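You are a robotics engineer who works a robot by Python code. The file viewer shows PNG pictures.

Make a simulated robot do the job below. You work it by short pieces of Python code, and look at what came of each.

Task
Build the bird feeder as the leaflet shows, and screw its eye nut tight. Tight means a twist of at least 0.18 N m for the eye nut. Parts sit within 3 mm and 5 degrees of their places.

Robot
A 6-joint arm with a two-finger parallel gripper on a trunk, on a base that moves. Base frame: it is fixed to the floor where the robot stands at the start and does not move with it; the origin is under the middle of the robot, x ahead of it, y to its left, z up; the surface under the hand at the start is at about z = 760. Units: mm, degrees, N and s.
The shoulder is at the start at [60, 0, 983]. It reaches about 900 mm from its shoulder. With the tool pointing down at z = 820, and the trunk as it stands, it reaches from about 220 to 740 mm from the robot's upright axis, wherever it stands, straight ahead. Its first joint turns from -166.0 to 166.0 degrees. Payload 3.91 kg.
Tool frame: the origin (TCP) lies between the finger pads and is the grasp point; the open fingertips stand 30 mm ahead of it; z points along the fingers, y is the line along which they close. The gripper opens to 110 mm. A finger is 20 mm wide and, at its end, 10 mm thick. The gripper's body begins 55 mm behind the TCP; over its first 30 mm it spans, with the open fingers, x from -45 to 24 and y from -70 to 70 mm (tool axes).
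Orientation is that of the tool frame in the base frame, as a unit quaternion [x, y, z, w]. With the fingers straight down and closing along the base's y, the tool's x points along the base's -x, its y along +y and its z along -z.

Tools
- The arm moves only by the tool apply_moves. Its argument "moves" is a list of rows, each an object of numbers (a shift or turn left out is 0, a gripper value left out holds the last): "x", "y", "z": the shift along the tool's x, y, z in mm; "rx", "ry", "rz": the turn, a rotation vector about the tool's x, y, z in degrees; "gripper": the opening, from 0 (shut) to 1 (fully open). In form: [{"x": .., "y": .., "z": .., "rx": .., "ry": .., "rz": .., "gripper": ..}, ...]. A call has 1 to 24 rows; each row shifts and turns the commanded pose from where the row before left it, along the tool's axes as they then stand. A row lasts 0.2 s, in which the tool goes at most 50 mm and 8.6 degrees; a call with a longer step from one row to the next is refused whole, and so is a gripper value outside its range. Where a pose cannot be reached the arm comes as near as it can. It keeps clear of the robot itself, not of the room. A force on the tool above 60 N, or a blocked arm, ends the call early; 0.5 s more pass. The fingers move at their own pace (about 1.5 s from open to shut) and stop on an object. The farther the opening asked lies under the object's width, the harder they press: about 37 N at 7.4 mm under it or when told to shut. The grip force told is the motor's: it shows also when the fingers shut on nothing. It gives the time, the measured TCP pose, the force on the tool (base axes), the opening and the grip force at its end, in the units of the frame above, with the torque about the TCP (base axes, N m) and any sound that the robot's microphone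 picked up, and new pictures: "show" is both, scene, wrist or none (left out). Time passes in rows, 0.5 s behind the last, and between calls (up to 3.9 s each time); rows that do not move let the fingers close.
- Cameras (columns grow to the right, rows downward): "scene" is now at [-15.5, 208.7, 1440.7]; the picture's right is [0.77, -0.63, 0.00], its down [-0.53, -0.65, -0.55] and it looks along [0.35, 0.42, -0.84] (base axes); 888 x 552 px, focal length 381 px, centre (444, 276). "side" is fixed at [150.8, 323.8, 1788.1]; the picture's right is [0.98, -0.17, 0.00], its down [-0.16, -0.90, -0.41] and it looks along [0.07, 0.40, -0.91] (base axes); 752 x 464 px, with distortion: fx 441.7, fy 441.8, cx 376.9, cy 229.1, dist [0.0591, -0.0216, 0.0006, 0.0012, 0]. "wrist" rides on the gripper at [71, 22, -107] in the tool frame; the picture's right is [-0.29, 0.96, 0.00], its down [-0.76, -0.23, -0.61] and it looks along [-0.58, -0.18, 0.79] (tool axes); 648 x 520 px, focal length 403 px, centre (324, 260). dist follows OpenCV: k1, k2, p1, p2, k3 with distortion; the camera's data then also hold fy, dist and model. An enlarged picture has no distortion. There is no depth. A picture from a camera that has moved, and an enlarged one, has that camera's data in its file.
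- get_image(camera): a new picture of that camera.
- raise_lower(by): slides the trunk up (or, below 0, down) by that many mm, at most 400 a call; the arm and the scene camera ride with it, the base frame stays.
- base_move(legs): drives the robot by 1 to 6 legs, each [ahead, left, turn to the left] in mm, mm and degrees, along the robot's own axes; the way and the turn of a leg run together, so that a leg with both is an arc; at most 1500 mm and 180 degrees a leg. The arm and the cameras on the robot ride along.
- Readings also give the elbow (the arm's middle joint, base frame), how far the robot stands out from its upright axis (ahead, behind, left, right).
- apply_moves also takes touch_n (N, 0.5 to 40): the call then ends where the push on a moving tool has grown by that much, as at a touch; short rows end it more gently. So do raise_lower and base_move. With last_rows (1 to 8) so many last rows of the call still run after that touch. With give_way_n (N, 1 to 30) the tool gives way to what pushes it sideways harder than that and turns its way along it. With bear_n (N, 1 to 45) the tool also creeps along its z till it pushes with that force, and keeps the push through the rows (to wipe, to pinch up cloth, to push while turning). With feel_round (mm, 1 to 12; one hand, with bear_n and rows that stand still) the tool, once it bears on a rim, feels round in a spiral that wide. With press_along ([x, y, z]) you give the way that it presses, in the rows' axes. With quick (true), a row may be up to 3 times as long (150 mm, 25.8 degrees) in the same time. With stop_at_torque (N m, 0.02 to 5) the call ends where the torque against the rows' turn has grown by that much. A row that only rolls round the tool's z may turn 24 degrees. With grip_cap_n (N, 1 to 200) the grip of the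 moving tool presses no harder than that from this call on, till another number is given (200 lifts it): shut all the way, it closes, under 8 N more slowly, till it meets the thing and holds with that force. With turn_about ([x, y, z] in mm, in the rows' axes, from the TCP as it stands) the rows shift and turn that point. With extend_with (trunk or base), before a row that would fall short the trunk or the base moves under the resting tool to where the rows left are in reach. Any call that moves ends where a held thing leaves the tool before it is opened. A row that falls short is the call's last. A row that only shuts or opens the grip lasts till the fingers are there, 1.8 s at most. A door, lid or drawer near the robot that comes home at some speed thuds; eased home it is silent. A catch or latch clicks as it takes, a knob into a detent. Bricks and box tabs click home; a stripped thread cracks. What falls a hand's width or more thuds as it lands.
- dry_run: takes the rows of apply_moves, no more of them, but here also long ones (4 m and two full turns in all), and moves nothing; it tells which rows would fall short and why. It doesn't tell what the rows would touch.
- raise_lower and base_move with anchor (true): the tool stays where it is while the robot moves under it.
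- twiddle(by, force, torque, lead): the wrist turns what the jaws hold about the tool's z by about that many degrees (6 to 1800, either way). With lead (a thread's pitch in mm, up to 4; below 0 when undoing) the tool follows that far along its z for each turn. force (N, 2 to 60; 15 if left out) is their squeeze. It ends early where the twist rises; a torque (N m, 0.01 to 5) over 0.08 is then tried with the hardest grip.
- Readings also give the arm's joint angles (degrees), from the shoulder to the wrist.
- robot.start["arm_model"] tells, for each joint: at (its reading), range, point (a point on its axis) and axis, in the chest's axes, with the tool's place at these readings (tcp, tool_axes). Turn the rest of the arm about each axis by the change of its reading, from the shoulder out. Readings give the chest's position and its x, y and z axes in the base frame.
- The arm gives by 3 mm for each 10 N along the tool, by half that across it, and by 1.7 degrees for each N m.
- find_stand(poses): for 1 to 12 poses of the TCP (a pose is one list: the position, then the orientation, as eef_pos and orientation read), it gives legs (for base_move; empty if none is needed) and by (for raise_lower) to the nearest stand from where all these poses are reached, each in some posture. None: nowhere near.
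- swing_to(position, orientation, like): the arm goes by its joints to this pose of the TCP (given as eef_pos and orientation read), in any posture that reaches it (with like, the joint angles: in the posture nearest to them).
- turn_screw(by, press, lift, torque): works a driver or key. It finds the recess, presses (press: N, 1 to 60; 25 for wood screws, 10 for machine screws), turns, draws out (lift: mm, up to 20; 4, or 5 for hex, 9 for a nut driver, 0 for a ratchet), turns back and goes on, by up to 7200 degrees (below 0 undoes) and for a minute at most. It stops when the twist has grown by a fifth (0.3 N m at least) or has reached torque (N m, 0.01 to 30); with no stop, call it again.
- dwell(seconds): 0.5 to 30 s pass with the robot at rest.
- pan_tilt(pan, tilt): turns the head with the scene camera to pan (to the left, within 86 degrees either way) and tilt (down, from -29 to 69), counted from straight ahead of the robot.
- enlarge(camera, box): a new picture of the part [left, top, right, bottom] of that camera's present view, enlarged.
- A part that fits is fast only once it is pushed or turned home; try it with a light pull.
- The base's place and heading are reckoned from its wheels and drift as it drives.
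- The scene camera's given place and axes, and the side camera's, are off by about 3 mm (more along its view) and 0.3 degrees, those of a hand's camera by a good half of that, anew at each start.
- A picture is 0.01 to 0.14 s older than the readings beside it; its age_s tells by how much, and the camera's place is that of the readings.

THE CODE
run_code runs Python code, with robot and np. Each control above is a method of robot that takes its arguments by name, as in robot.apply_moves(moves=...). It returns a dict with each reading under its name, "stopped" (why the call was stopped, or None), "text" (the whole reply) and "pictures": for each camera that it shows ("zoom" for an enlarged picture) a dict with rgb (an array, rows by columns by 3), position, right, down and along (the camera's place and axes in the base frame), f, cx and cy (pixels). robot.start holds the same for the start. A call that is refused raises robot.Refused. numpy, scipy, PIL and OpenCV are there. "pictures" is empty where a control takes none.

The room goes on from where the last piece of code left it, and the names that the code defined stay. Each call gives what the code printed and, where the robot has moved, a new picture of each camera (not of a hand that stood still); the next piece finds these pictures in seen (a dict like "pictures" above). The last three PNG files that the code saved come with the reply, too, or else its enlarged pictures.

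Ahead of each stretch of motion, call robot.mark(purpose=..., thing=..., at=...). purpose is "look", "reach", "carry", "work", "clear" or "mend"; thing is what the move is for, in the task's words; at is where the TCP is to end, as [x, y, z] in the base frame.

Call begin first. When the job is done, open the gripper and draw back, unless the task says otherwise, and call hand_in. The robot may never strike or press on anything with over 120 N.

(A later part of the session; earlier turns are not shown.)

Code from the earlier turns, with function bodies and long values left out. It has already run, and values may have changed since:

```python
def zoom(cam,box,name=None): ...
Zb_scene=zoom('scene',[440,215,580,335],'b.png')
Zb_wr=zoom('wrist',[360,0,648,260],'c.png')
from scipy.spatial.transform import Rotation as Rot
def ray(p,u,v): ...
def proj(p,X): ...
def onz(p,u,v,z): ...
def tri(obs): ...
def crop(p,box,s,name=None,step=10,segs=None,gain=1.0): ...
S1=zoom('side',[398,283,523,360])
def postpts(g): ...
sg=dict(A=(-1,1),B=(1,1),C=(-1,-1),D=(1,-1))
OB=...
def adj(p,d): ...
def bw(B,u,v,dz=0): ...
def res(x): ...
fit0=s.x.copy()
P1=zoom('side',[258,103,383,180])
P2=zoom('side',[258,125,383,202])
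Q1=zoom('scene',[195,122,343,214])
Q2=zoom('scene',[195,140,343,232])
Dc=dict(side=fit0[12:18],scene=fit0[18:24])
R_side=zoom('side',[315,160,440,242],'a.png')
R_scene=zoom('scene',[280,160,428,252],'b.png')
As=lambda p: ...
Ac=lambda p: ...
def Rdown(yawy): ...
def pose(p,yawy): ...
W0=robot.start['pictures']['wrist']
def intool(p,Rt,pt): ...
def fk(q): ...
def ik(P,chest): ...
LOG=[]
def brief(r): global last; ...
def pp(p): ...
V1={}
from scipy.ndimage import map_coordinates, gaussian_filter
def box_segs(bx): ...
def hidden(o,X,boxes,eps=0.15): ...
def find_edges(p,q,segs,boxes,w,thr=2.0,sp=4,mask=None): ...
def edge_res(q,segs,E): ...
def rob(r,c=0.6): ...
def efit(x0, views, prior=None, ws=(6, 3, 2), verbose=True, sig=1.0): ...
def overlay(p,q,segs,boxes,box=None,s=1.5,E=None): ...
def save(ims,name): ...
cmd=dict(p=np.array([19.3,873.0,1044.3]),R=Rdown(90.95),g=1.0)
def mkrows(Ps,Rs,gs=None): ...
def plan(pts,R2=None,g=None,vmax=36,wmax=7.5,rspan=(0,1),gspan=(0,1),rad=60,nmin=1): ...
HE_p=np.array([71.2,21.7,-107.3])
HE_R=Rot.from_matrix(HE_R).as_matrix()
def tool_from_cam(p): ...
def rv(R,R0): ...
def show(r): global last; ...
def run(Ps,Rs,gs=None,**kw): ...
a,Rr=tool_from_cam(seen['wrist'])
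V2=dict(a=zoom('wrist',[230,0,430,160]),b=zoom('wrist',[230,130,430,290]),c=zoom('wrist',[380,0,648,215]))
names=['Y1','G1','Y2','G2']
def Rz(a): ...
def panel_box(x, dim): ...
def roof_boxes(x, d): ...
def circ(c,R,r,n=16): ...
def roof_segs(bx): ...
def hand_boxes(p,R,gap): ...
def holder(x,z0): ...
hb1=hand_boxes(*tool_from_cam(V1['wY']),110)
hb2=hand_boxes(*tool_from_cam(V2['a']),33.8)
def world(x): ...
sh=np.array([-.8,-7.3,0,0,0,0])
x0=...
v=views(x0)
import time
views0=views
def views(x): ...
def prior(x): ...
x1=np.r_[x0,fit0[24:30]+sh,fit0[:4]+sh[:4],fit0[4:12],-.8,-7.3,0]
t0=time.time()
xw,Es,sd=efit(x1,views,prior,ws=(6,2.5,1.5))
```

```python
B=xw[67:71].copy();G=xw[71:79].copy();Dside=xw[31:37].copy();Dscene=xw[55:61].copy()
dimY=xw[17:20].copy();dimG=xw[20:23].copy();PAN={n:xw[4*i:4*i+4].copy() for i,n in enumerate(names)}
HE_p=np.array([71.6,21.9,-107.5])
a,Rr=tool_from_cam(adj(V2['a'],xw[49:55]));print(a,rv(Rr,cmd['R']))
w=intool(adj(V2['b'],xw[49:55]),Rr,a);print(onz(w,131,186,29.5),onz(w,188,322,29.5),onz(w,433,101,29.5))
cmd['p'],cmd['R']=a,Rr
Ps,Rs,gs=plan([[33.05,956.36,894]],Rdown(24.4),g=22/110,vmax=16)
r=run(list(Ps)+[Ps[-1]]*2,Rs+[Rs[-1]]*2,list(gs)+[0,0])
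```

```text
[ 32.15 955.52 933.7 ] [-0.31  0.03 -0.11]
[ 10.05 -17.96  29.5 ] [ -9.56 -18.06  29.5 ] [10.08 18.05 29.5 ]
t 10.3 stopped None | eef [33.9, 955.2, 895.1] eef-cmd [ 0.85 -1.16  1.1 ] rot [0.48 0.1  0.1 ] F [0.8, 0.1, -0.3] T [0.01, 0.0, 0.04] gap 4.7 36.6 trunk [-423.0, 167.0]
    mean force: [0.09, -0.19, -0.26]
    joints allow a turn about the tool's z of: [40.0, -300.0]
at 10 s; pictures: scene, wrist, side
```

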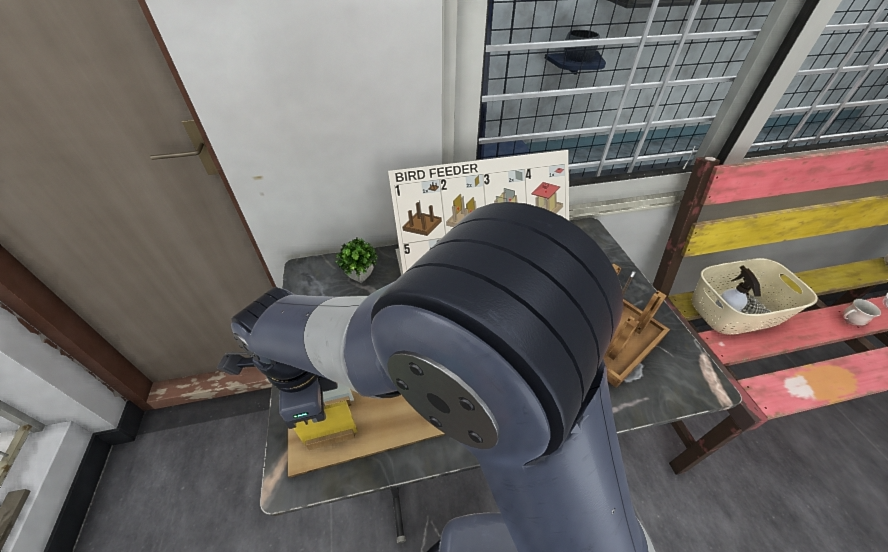

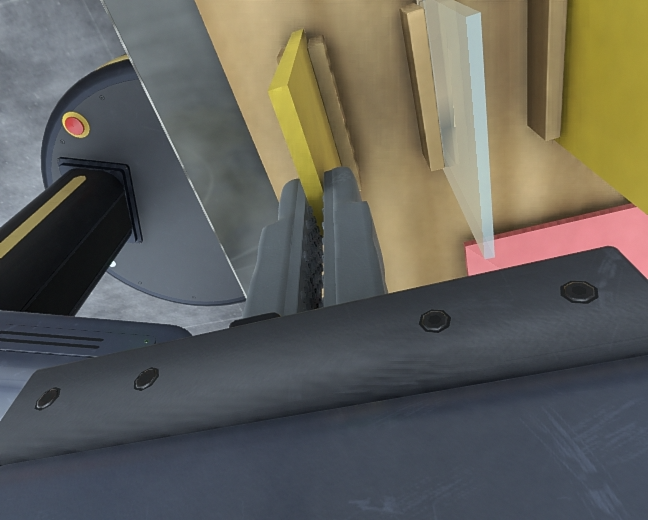

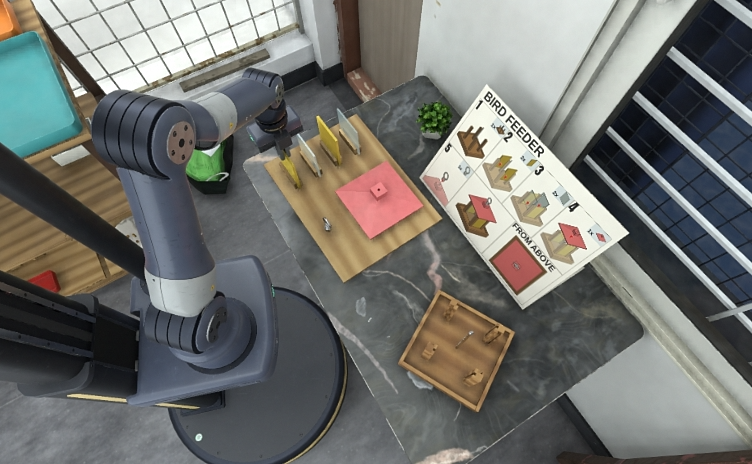

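```python
a,Rr=tool_from_cam(seen['wrist']);print('reported',a-cmd['p'],rv(Rr,cmd['R']))
def atpose(p,pos,R):
    q=dict(p);Rc=R@HE_R;q['position']=pos+R@HE_p;q['right'],q['down'],q['along']=Rc.T;return q
def dpose(x): return cmd['p']+x[:3],Rot.from_rotvec(np.radians(x[3:6])).as_matrix()@cmd['R']
V3=[zoom('wrist',[200,10,420,186]),zoom('wrist',[330,0,648,265])]
S_,B_=world(xw[:61]);hb=hand_boxes(cmd['p'],cmd['R'],5)
x,_,sd=efit(np.zeros(6),lambda x:[(p,atpose(p,*dpose(x)),S_[12:],B_+hb) for p in V3],lambda x:x/np.array([2,2,2,.5,.5,.5]),ws=(8,4,2));print('true-cmd',x,sd)
def held_box(pos,R,h,dim): # h: x,y offset, z of top edge, rotvec (deg) about the grip; tool axes
    Rh=R@Rot.from_rotvec(np.radians(h[3:6])).as_matrix();hh=np.array([dim[1],dim[0],dim[2]])/2
    return (pos+R@np.array(h[:3])+Rh[:,2]*hh[2],Rh,hh)
pos,R=dpose(x)
h,_,sd=efit([0,0,13,0,0,0],lambda h:[(V3[0],atpose(V3[0],pos,R),box_segs(held_box(pos,R,h,dimY)),[held_box(pos,R,h,dimY)]+B_[6:]+hb)],lambda h:(h-[0,0,13,0,0,0])/np.array([2,1,2,1,1,1]),ws=(8,4,2));print('held',h,sd)
hY=h
robot.mark(purpose='carry',thing='first yellow wall',at=bw(B,52.1,0,12).tolist())
T=bw(B,52.12,0,12+125.4)
Ps,Rs,gs=plan([[33.05,956.36,1010],[240,640,1103],[T[0],T[1],1103],T],Rdown(B[3]),rspan=(.1,.8),rad=[60,100,35],vmax=45);print(len(Ps))
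print(robot.dry_run(moves=mkrows(Ps,Rs))['text'])
```

```text
reported [ 1.89 -0.91  0.08] [0.31 0.1  0.07]
[(0, None), (307, 0.08)]
true-cmd [ 0.58 -0.16  1.01  0.36  0.19  0.09] [0.07 0.04 0.23 0.05 0.03 0.02]
[(157, 0.06)]
held [ 0.26 -0.17 14.23  0.16 -0.44  0.08] [0.11 0.11 0.53 0.04 0.04 0.08]
22
every row is in reach
at 10 s; pictures: scene, wrist, side, 045_zoom.png, 046_zoom.png
```

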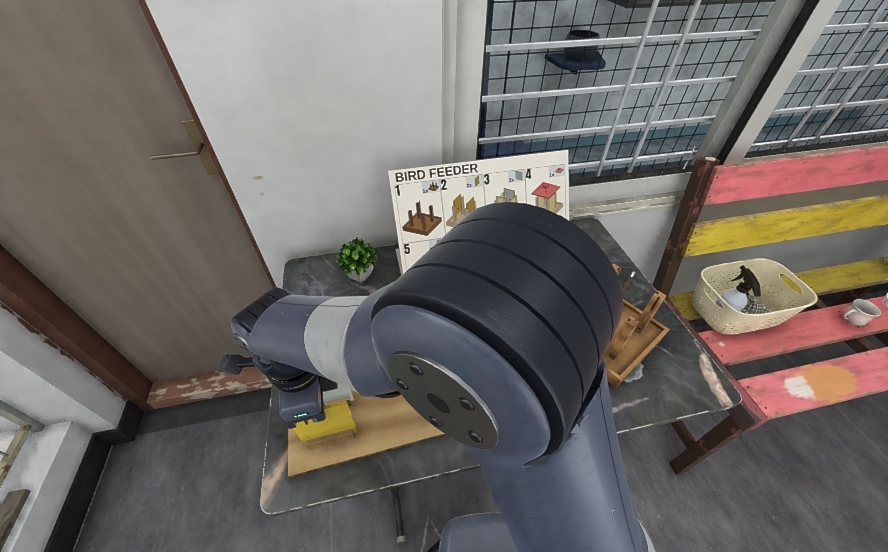

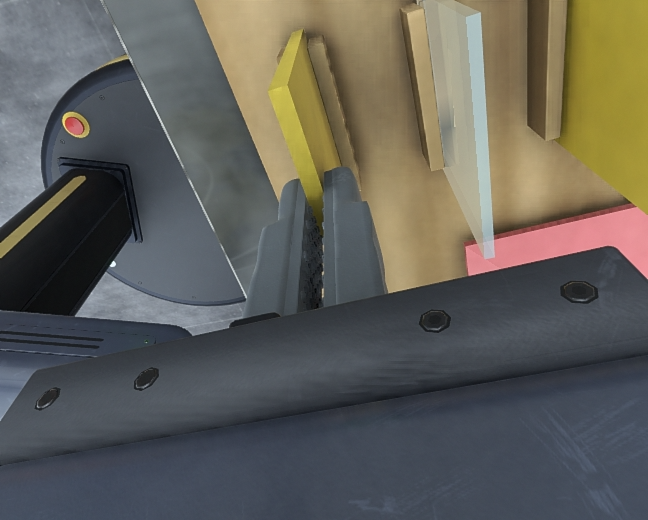

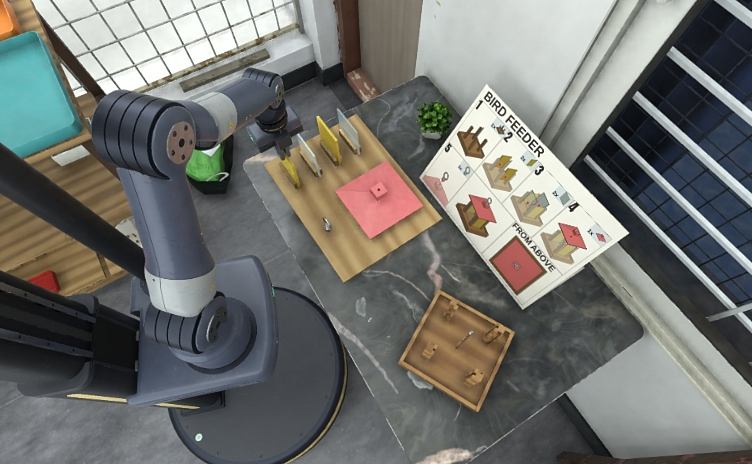

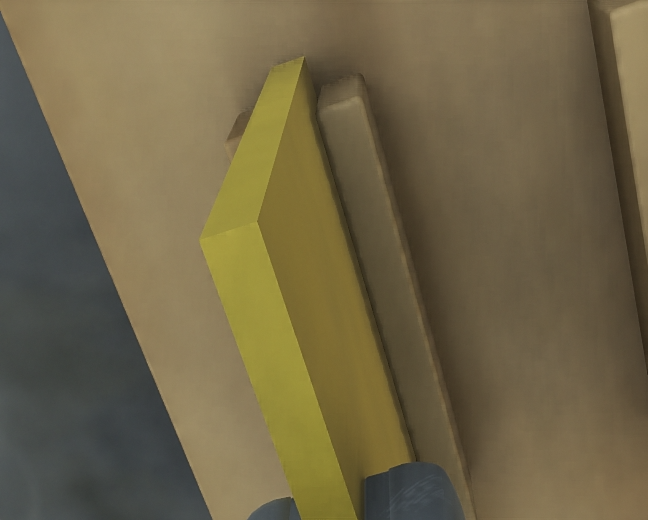

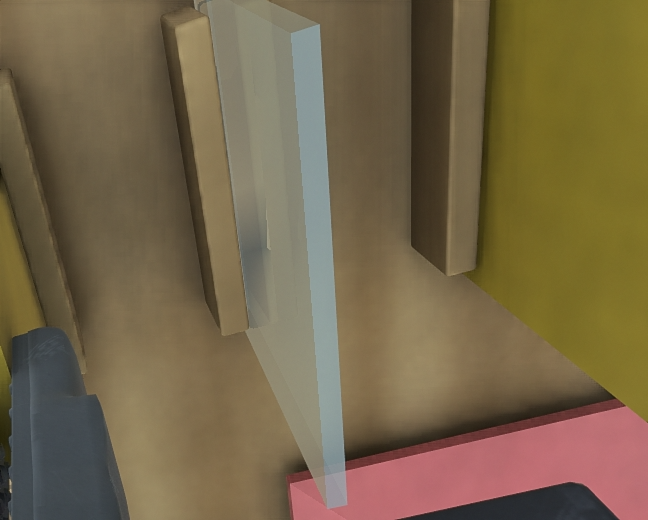

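```python
cmd['p'],cmd['R']=pos,R
Ps,Rs,gs=plan([[pos[0],pos[1],1010],[240,640,1103],[T[0],T[1],1103],T+[0,0,1.2]],Rdown(B[3])@Rot.from_rotvec(np.radians([0,.3,0])).as_matrix(),rspan=(.1,.8),rad=[60,100,35],vmax=42);print(len(Ps))
r=run(Ps,Rs)
```

```text
24
t 16.1 stopped None | eef [390.8, 411.7, 1034.1] eef-cmd [-0.61 -0.65  1.62] rot [-0.24 -0.06 -0.09] F [0.4, -0.1, 0.3] T [0.01, -0.01, 0.03] gap 4.7 36.9 trunk [-423.0, 167.0]
    joints allow a turn about the tool's z of: [50.0, -280.0]
at 16 s; pictures: scene, wrist, side
```

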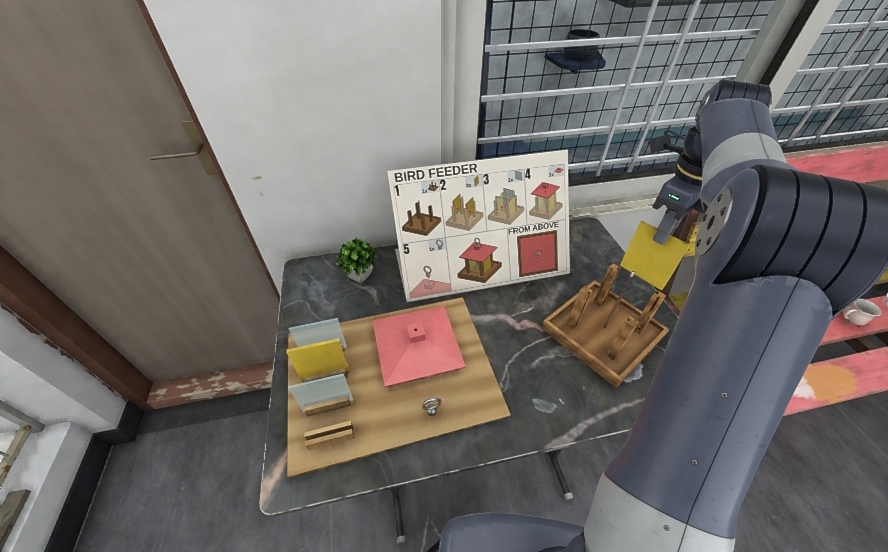

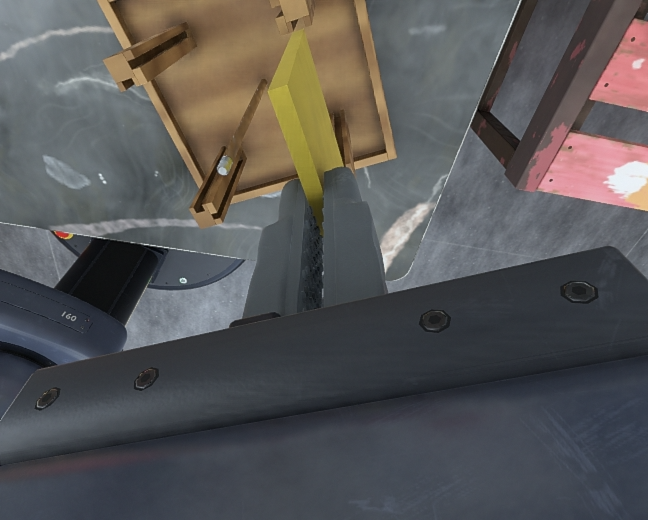

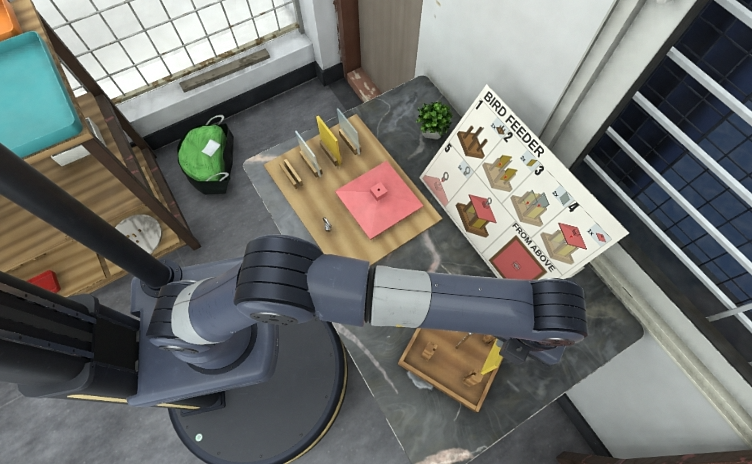

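```python
def feeder(B,g,H=114.):
    a,b,c,gd,l1,w1,l2,w2=g;R=Rz(B[3]);boxes=[];segs=[]
    rects=[(a-c,a,b-c,b),(a-c-gd,a-c+1,b-l2,b),(a-l1,a,b-c-gd,b-c+1),(a-c-gd,a-l1-w1,b-c-gd,b-l2-w2)]
    q=postpts(g);ring=[q[k] for k in['o','nl','nom','nob','nib','nim','fi','wim','wib','wob','wom','wl']]
    for su,sv in sg.values():
        for u0,u1,v0,v1 in rects: boxes.append((bw(B,su*(u0+u1)/2,sv*(v0+v1)/2,-H/2),R,np.array([(u1-u0)/2,(v1-v0)/2,H/2])))
        P=[bw(B,su*u,sv*v) for u,v in ring];segs+=list(zip(P,P[1:]+P[:1]))
        segs+=[(P[i],P[i]-[0,0,H-14]) for i in(0,1,2,5,6,7,10,11)]
    boxes.append((bw(B,0,0,-27),R,np.array([3.3,3.3,88])))
    return segs,boxes
FS,FB=feeder(B,G);placed=[]
def arm_boxes():
    P=[float(v) for v in cmd['p']]+Rot.from_matrix(cmd['R']).as_quat().tolist()
    e=np.array(last['elbow']);wr=cmd['p']-cmd['R'][:,2]*205;s_=np.array(last['chest position'])+[60,0,0];out=[]
    for A,Bq,rr in[(s_,e,62),(e,wr,48),(wr,cmd['p']-cmd['R'][:,2]*130,48)]:
        d=Bq-A;L=np.linalg.norm(d);R=Rot.align_vectors([d/L],[[0,0,1]])[0].as_matrix();out.append(((A+Bq)/2,R,np.array([rr,rr,L/2+rr*.8])))
    return out
def shots(n):
    c=cmd['p'].copy();c[2]=B[2]+25;out=[]
    for cam,hw,hh in(('scene',74,46),('side',62,38)):
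        p0=robot.get_image(camera=cam)['pictures'][cam] if cam not in seen else seen[cam]
        for cc in([c,bw(B,0,0,-35)] if cam=='scene' else [(c+B[:3])/2]):
            u,v=proj(p0,cc)[0].round().astype(int).tolist();out.append((cam,zoom(cam,[u-hw,v-hh,u+hw+(cam=='side'),v+hh+(cam=='side')])))
    out+=[('wrist',zoom('wrist',[235,0,365,104])),('wrist',zoom('wrist',[200,10,420,186])),('wrist',zoom('wrist',[70,0,370,240] if n>0 else [260,0,560,240]))]
    return out
def measure(SH,dim,h0,tgt,ws=(9,4,2),x0=None):
    ab=arm_boxes()
    def vs(x):
        pos,R=dpose(x[:6]);pb=held_box(pos,R,x[6:12],dim);S=FS+box_segs(pb);Bx=FB+placed+[pb]+hand_boxes(pos,R,dim[0]);o=[]
        for c,p in SH:
            o.append((p,atpose(p,pos,R),S,Bx) if c=='wrist' else (p,adj(p,x[12:18] if c=='side' else x[18:24]),S,Bx+ab))
        return o
    m=np.r_[np.zeros(6),h0,Dside,Dscene];sgm=np.r_[[1.5]*3,[.4]*3,1,.5,1,.5,.5,.5,[1.5]*3,[.15]*3,[2]*3,[.2]*3]
    x,Es,sd=efit(m if x0 is None else x0,vs,lambda x:(x-m)/sgm,ws=ws,sig=.5)
    pos,R=dpose(x[:6]);pb=held_box(pos,R,x[6:12],dim);bot=pb[0]+pb[1][:,2]*pb[2][2];Rt_=Rdown(tgt[1])
    print('tool-cmd',x[:6],'held',x[6:12]);print('cams',x[12:18],x[18:24])
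    print('bottom centre off (along, across, down)',Rt_.T@(bot-tgt[0]),'rot (tool axes)',Rt_.T@rv(pb[1],Rt_))
    v=vs(x);save([overlay(*v[0],s=1),overlay(*v[2],s=1)],'a.png');save([overlay(*v[3],s=1),overlay(*v[5],s=1)],'b.png')
    return x,pb,bot
tgt=(bw(B,52.12,0),B[3])
SH=shots(1);x,pb,bot=measure(SH,dimY,hY,tgt)
```

```text
[(680, 0.2), (765, 0.21), (304, 0.22), (254, 0.18), (336, 0.15), (453, 0.25)]
tool-cmd [-2.22 -3.08  0.63  1.12 -1.17  0.26] held [ 0.31 -0.13 14.03  0.04 -0.47  0.05]
cams [-0.   -4.22 -2.5  -0.11  0.05 -0.14] [ 0.6  -1.75  0.46 -0.34 -0.13 -0.1 ]
bottom centre off (along, across, down) [ -0.17   0.44 -12.84] rot (tool axes) [-0.11  1.44 -0.21]
at 16 s; pictures: a.png, b.png
```

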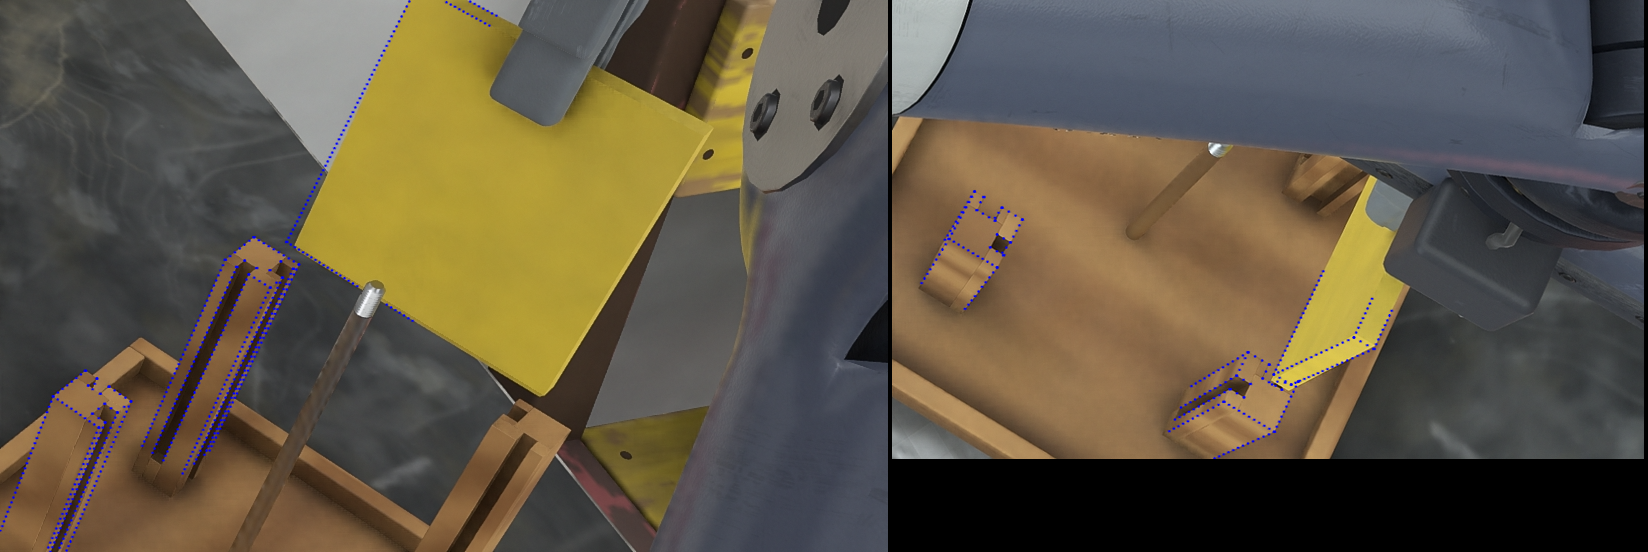

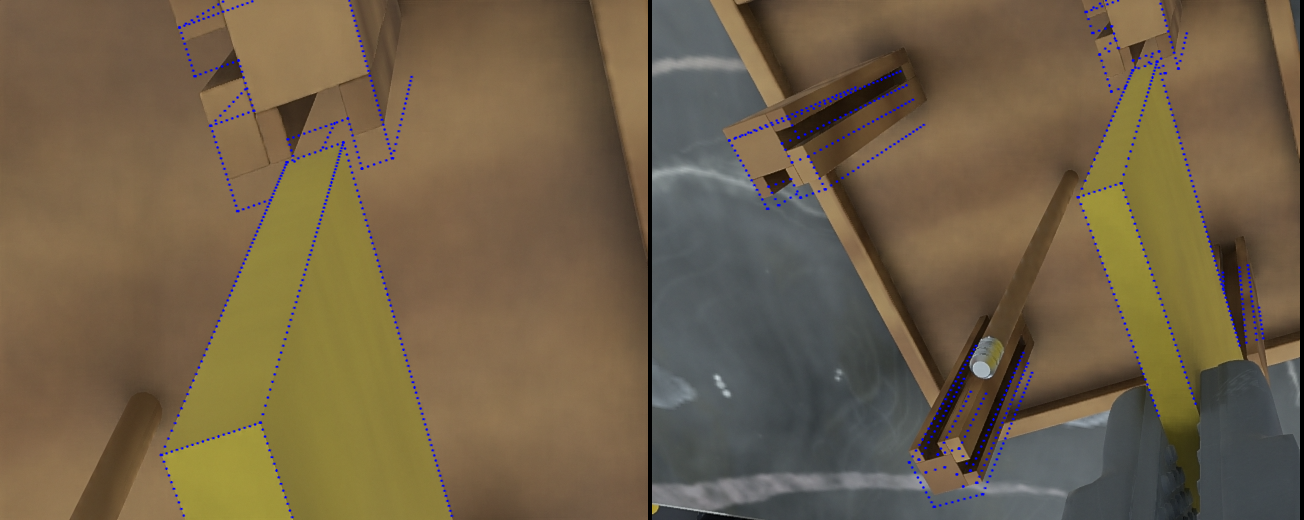

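```python
def escore_setup(p,q,segs,boxes):
    X=[];D=[]
    for A,Bq in segs:
        a,b=proj(q,[A,Bq]);n=int(np.clip(np.linalg.norm(b-a)/5,1,15));Xs=A+((np.arange(n)+.5)/n)[:,None]*(Bq-A);Xs=Xs[~hidden(q['position'],Xs,boxes)]
        t=(b-a)/np.linalg.norm(b-a);X+=list(Xs);D+=[[-t[1],t[0]]]*len(Xs)
    g=p['rgb'].astype(float).mean(2);return np.array(X),np.array(D),gaussian_filter(g,1.5,order=(0,1)),gaussian_filter(g,1.5,order=(1,0))
def escore(q,st):
    X,D,gx,gy=st;U=proj(q,X)-.5;c=[U[:,1],U[:,0]]
    return np.sqrt(np.abs(map_coordinates(gx,c,order=1)*D[:,0]+map_coordinates(gy,c,order=1)*D[:,1])).sum()
def coarse(ps,camf,segs,boxes,rng=6,zs=(0,),step=.4):
    sts=[escore_setup(p,camf(p,np.zeros(3)),segs,boxes) for p in ps];g=np.arange(-rng,rng+.01,step)
    return np.array(max(((sum(escore(camf(p,np.array([a,b,z])),st) for p,st in zip(ps,sts)),a,b,z) for a in g for b in g for z in zs))[1:])
def arm_boxes():
    e=np.array(last['elbow']);wr=cmd['p']-cmd['R'][:,2]*205;s_=np.array(last['chest position'])+[60,0,0];out=[]
    for A,Bq,rr in[(s_,e,45),(e,wr,42),(wr,cmd['p']-cmd['R'][:,2]*130,42)]:
        d=Bq-A;L=np.linalg.norm(d);R=Rot.align_vectors([d/L],[[0,0,1]])[0].as_matrix();out.append(((A+Bq)/2,R,np.array([rr,rr,L/2+rr*.6])))
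    return out
def measure2(SH,dim,h0,tgt):
    ab=arm_boxes();pb0=held_box(cmd['p'],cmd['R'],h0,dim)
    d=coarse([p for c,p in SH if c=='wrist'][::2],lambda p,d:atpose(p,cmd['p']+d,cmd['R']),FS,FB+placed+[pb0]+hand_boxes(cmd['p'],cmd['R'],dim[0]),zs=(-2,0,2));print('coarse',d)
    def vs(x):
        pos,R=dpose(x[:6]);pb=held_box(pos,R,x[6:12],dim);S=FS+box_segs(pb);Bx=FB+placed+[pb]+hand_boxes(pos,R,dim[0]);o=[]
        for c,p in SH:
            o.append((p,atpose(p,pos,R),S,Bx) if c=='wrist' else (p,adj(p,x[12:18] if c=='side' else x[18:24]),S,Bx+ab))
        return o
    m=np.r_[d,np.zeros(3),h0,Dside,Dscene];sgm=np.r_[[1.5]*3,[.4]*3,1,.5,1,.5,.5,.5,[1.5]*3,[.15]*3,[2]*3,[.2]*3]
    x,Es,sd=efit(m,vs,lambda x:(x-m)/sgm,ws=(7,4,2,1.5),sig=.5)
    pos,R=dpose(x[:6]);pb=held_box(pos,R,x[6:12],dim);bot=pb[0]+pb[1][:,2]*pb[2][2];Rt_=Rdown(tgt[1])
    print('tool-cmd',x[:6],'held',x[6:12]);print('cams',x[12:18],x[18:24])
    print('bottom centre off (along, across, down)',Rt_.T@(bot-tgt[0]),'rot (tool axes)',Rt_.T@rv(pb[1],Rt_))
    v=vs(x);save([overlay(*v[0],s=1),overlay(*v[2],s=1)],'a.png');save([overlay(*v[3],s=1),overlay(*v[5],s=1)],'b.png')
    return x,pb,bot
Dscene=x[18:24].copy()
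x,pb,bot=measure2(SH,dimY,hY,tgt)
```

```text
coarse [-1.6 -2.8  2. ]
[(948, 0.2), (1277, 0.23), (344, 0.16), (385, 0.24), (503, 0.14), (805, 0.14)]
tool-cmd [-1.54 -2.36  1.81 -0.12  0.06 -0.01] held [ 0.18 -0.27 14.68  0.01 -0.43  0.08]
cams [-1.05 -4.69 -2.74 -0.08 -0.02 -0.16] [ 0.38 -2.23  2.08 -0.29 -0.07 -0.07]
bottom centre off (along, across, down) [ -3.07   0.17 -13.31] rot (tool axes) [-0.03 -0.25  0.09]
at 16 s; pictures: a.png, b.png
```

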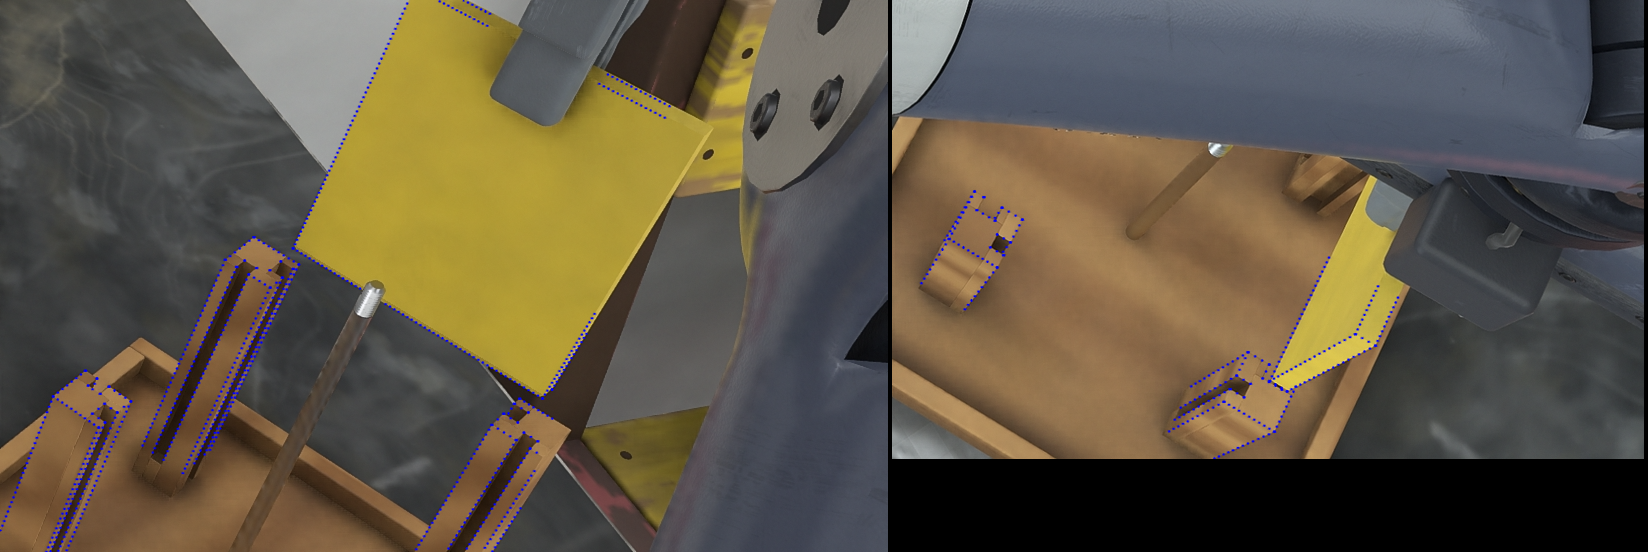

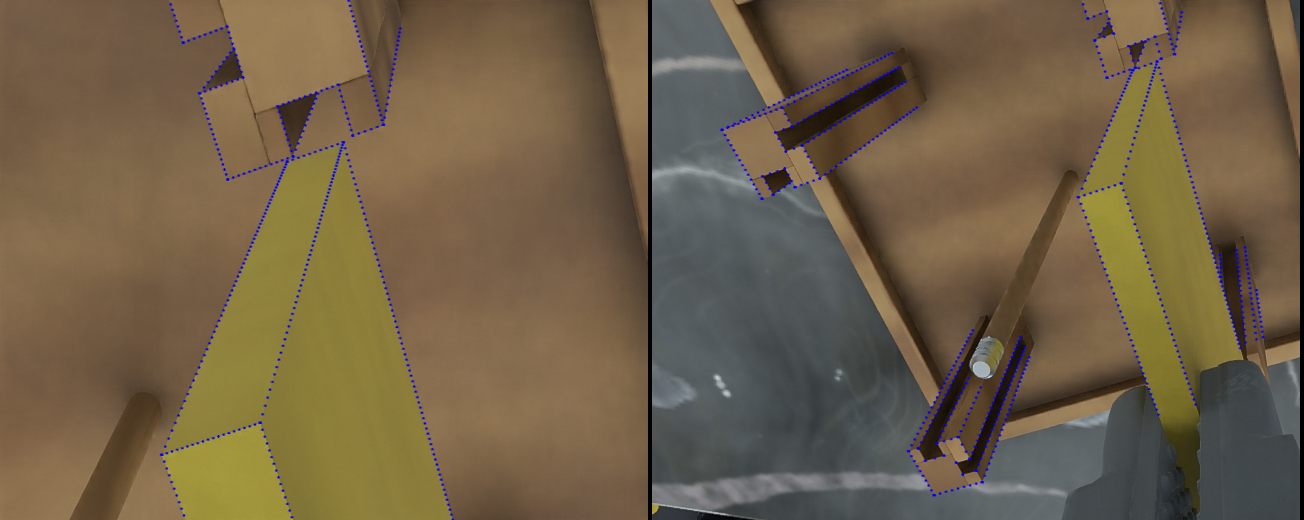

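```python
def align(x,pb,bot,tgt,up):
    # commanded pose that puts the held part's lower middle 'up' above the target, square to it
    pos,R=dpose(x[:6]);dR=Rdown(tgt[1])@pb[1].T
    pos2=tgt[0]+[0,0,up]+dR@(pos-bot)
    return cmd['p']+pos2-pos,dR@cmd['R']
Dside,Dscene,hY=x[12:18].copy(),x[18:24].copy(),x[6:12].copy()
p2,R2=align(x,pb,bot,tgt,3.0)
r=run(*plan([p2+[0,0,6],p2],R2,vmax=5,rad=2,rspan=(0,.5)))
SH=shots(1);x,pb,bot=measure2(SH,dimY,hY,tgt)
```

```text
t 17.0 stopped None | eef [392.0, 413.6, 1024.1] eef-cmd [-0.96 -0.72  1.93] rot [-0.2  -0.43 -0.03] F [0.4, -0.4, 0.2] T [0.02, 0.03, 0.03] gap 4.7 36.4 trunk [-423.0, 167.0]
    joints allow a turn about the tool's z of: [50.0, -280.0]
coarse [-1.2 -1.6  2. ]
[(952, 0.21), (1230, 0.21), (340, 0.17), (407, 0.17), (445, 0.14), (803, 0.12)]
tool-cmd [-1.65 -0.87  3.08 -0.24 -0.25 -0.09] held [ 0.23 -0.22 14.43  0.02 -0.44  0.08]
cams [-0.71 -4.9  -2.8  -0.07  0.   -0.15] [-0.34 -1.85  1.18 -0.33 -0.14 -0.08]
bottom centre off (along, across, down) [ 1.33 -0.34 -4.52] rot (tool axes) [-0.3   0.1   0.08]
at 17 s; pictures: scene, wrist, side, a.png, b.png
```

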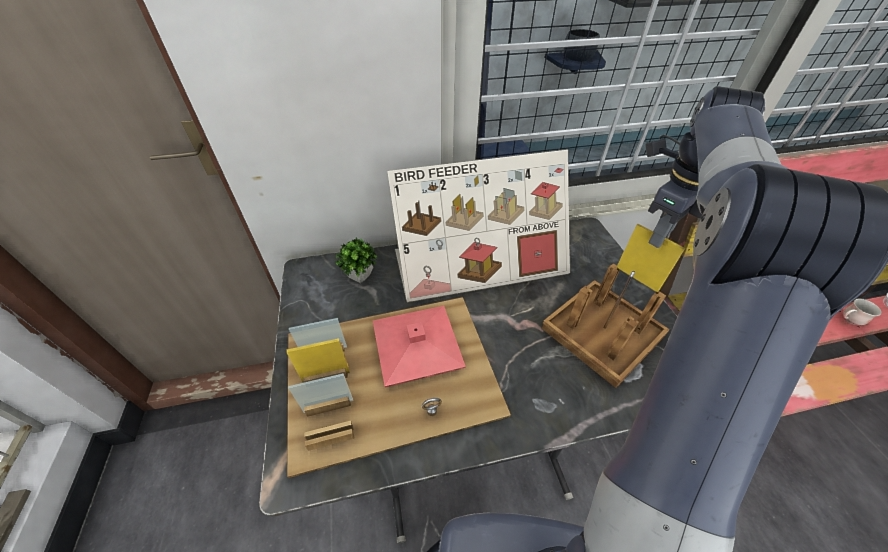

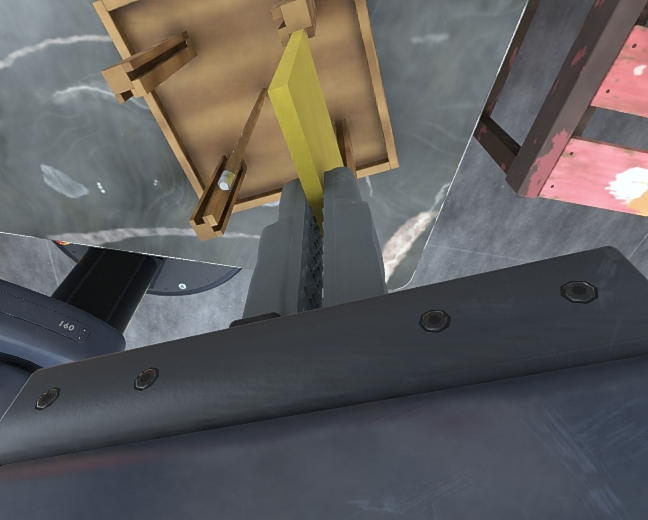

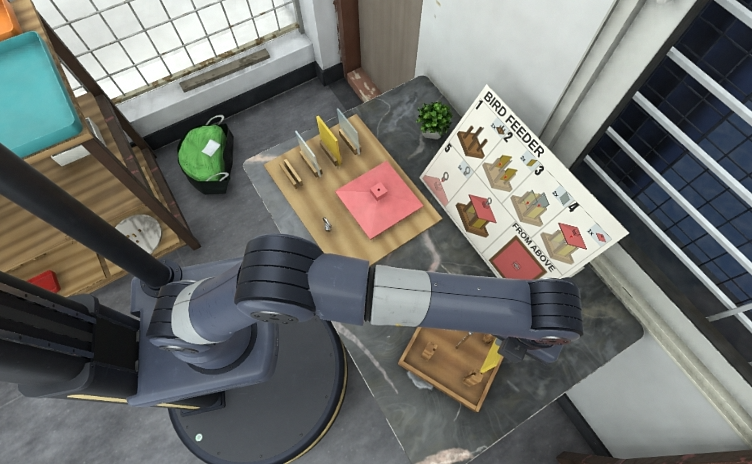

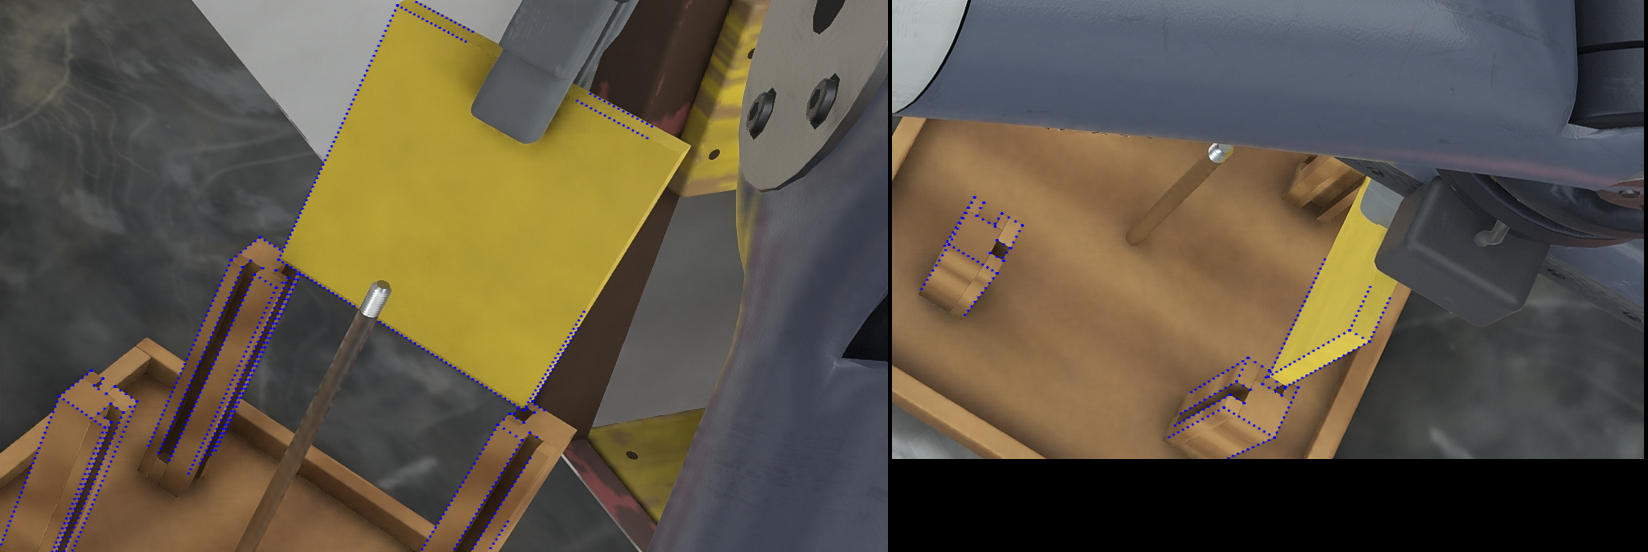

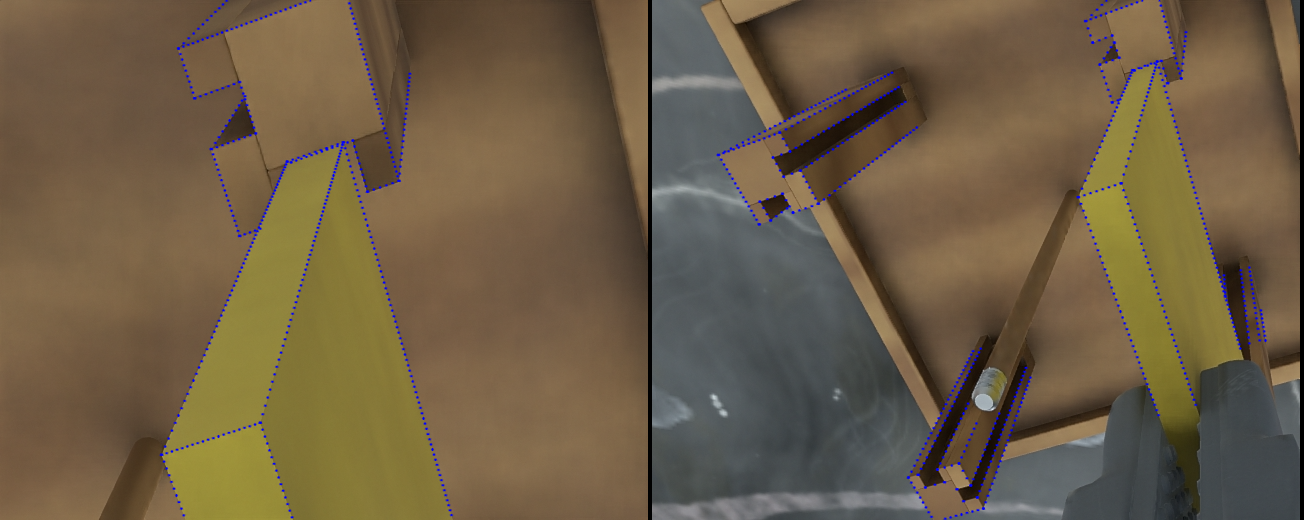

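```python
def shift_only(bot,tgt,up): return cmd['p']+tgt[0]+[0,0,up]-bot
p2=shift_only(bot,tgt,1.2)
r=run([p2+[0,0,1.6],p2],[cmd['R']]*2)
SH=shots(1);x,pb,bot=measure2(SH,dimY,hY,tgt)
for l in LOG[-4:]: print(l['joint angles'],l['chest position'],l['chest axes'])
```

```text
t 17.7 stopped None | eef [392.1, 412.5, 1021.2] eef-cmd [-0.25 -0.59  2.36] rot [-0.2  -0.43 -0.03] F [0.4, -0.3, -0.7] T [-0.03, -0.03, -0.03] gap 4.7 37.0 trunk [-423.0, 167.0]
    joints allow a turn about the tool's z of: [50.0, -280.0]
coarse [-0.4 -1.2  2. ]
[(966, 0.23), (1239, 0.23), (343, 0.18), (405, 0.17), (433, 0.14), (794, 0.13)]
tool-cmd [-0.77 -0.73  3.45 -0.24 -0.25 -0.1 ] held [ 0.25 -0.21 14.35  0.02 -0.44  0.08]
cams [-0.24 -4.9  -2.62 -0.07  0.03 -0.15] [-0.71 -1.57  0.68 -0.36 -0.18 -0.07]
bottom centre off (along, across, down) [ 0.69  0.6  -1.65] rot (tool axes) [-0.31  0.09  0.09]
[-63.4, 32.3, 0.0, 90.2, 0.4, 57.2, 129.7] [-212.6, 559.8, 983.5] [[0.9999, 0.0168, -0.0002], [-0.0168, 0.9999, -0.0014], [0.0002, 0.0014, 1.0]]
[16.3, 43.1, 0.0, 46.8, 0.1, 89.9, 115.6] [-213.6, 558.9, 982.9] [[0.9999, 0.0168, -0.001], [-0.0168, 0.9999, -0.0001], [0.001, 0.0001, 1.0]]
[16.0, 43.2, 0.0, 48.2, 0.3, 88.0, 115.8] [-213.6, 558.9, 982.9] [[0.9999, 0.0168, -0.001], [-0.0168, 0.9999, -0.0001], [0.001, 0.0001, 1.0]]
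[16.1, 43.4, 0.0, 48.4, 0.3, 87.6, 115.7] [-213.6, 558.9, 982.9] [[0.9999, 0.0168, -0.001], [-0.0168, 0.9999, -0.0001], [0.001, 0.0001, 1.0]]
at 18 s; pictures: scene, wrist, side, a.png, b.png
```

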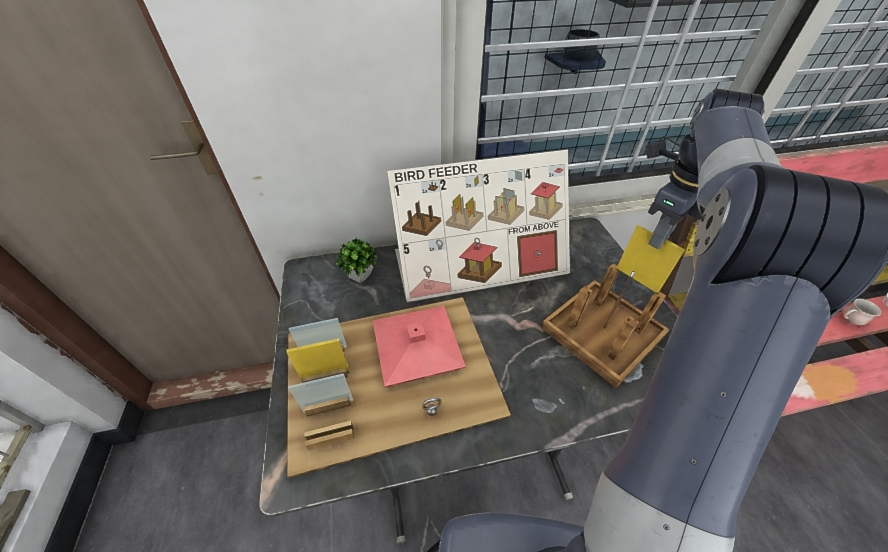

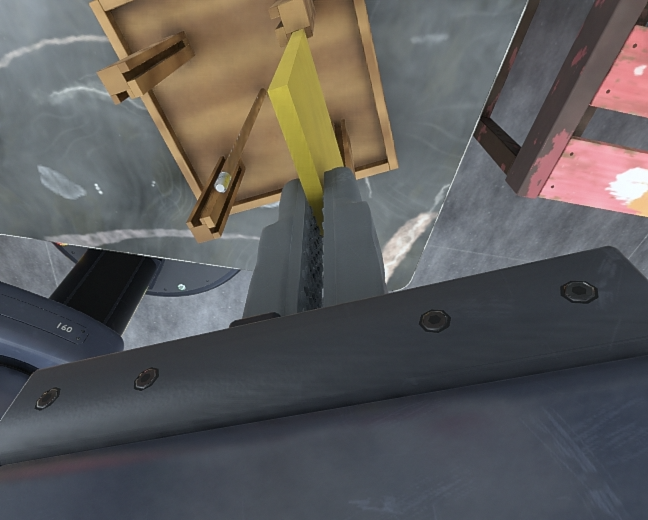

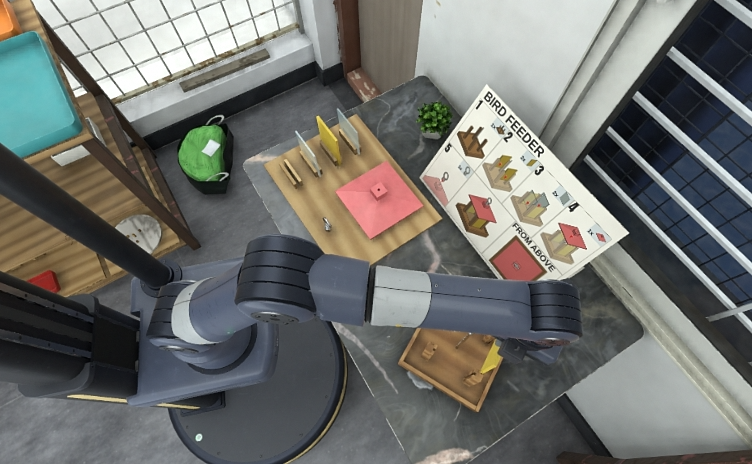

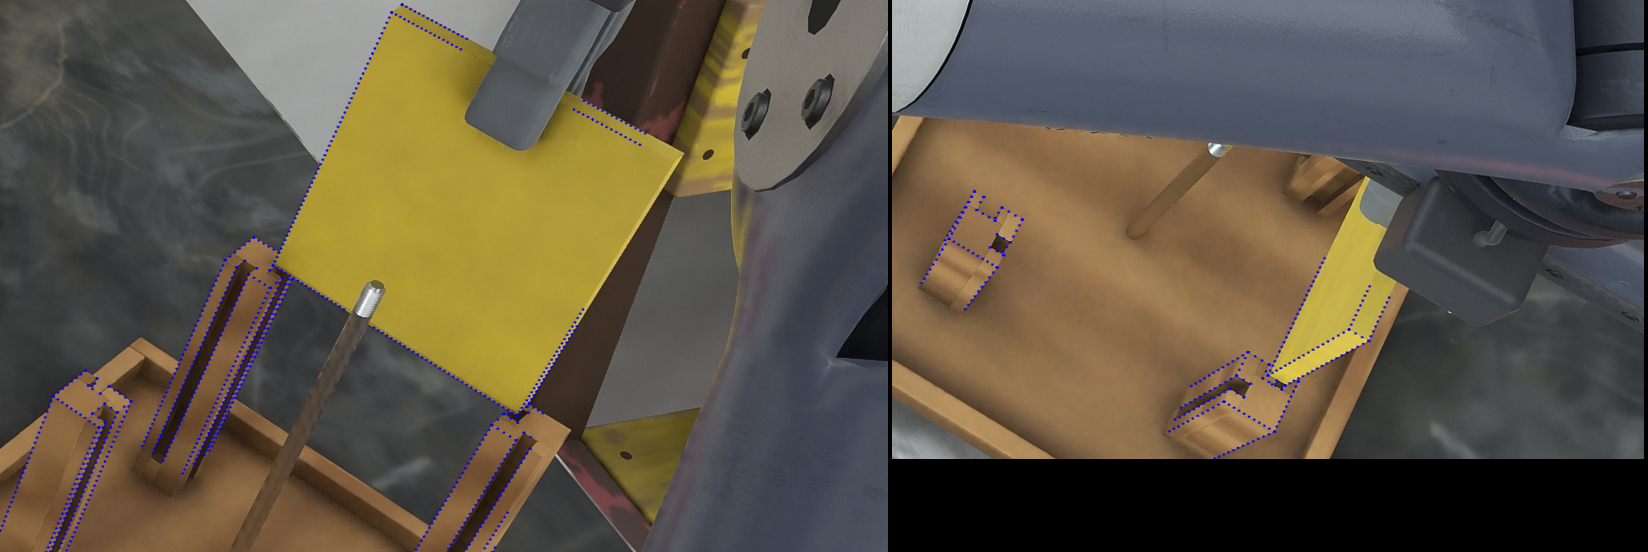

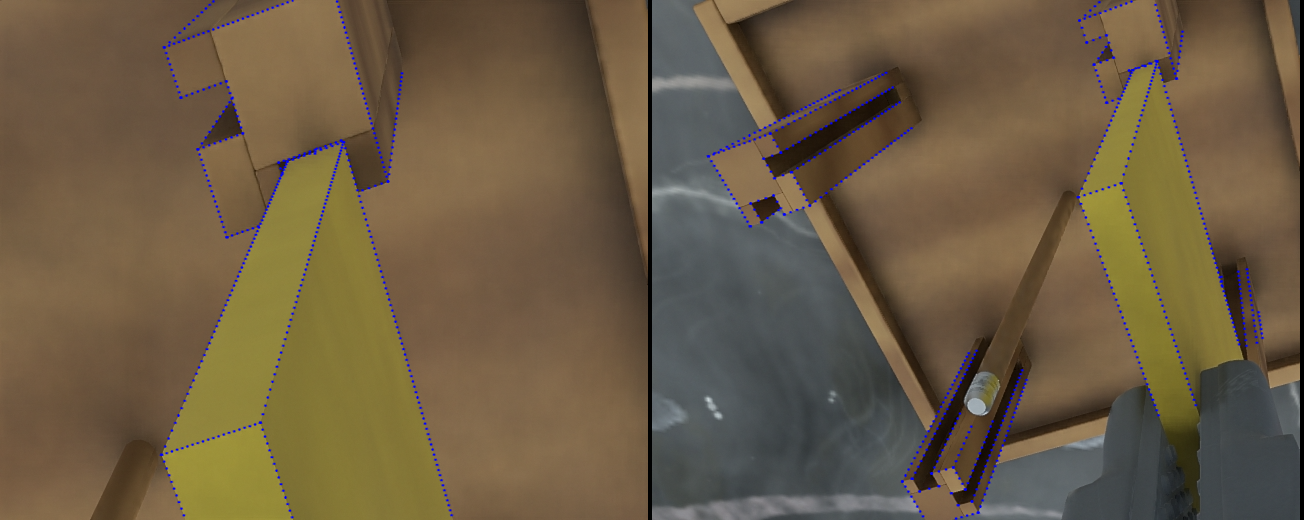

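```python
def step(rows,**kw):
    r=robot.apply_moves(moves=rows,**kw)
    for w in rows:
        cmd['p']=cmd['p']+cmd['R']@np.array([w.get(k,0) for k in 'xyz']);cmd['R']=cmd['R']@Rot.from_rotvec(np.radians([w.get(k,0) for k in('rx','ry','rz')])).as_matrix();cmd['g']=w.get('gripper',cmd['g'])
    show(r);return r
r=step([dict(x=-.69,y=-.6)])
SH=shots(1);x,pb,bot=measure2(SH,dimY,hY,tgt)
```

```text
t 18.2 stopped None | eef [392.7, 413.0, 1022.1] eef-cmd [1.26 0.04 3.27] rot [-0.2  -0.43 -0.03] F [-0.1, 0.0, -0.9] T [-0.02, -0.02, 0.01] gap 4.7 37.7 trunk [-423.0, 167.0]
    joints allow a turn about the tool's z of: [50.0, -280.0]
coarse [ 0.4 -1.2  2. ]
[(976, 0.22), (1250, 0.22), (340, 0.18), (428, 0.2), (464, 0.13), (820, 0.13)]
tool-cmd [-0.32 -0.72  2.64 -0.23 -0.22 -0.09] held [ 0.25 -0.21 14.34  0.02 -0.44  0.09]
cams [-0.41 -5.05 -2.65 -0.06  0.02 -0.16] [-0.66 -1.49  0.51 -0.37 -0.19 -0.08]
bottom centre off (along, across, down) [ 0.27  0.26 -0.84] rot (tool axes) [-0.27  0.08  0.09]
at 18 s; pictures: scene, wrist, side, a.png, b.png
```

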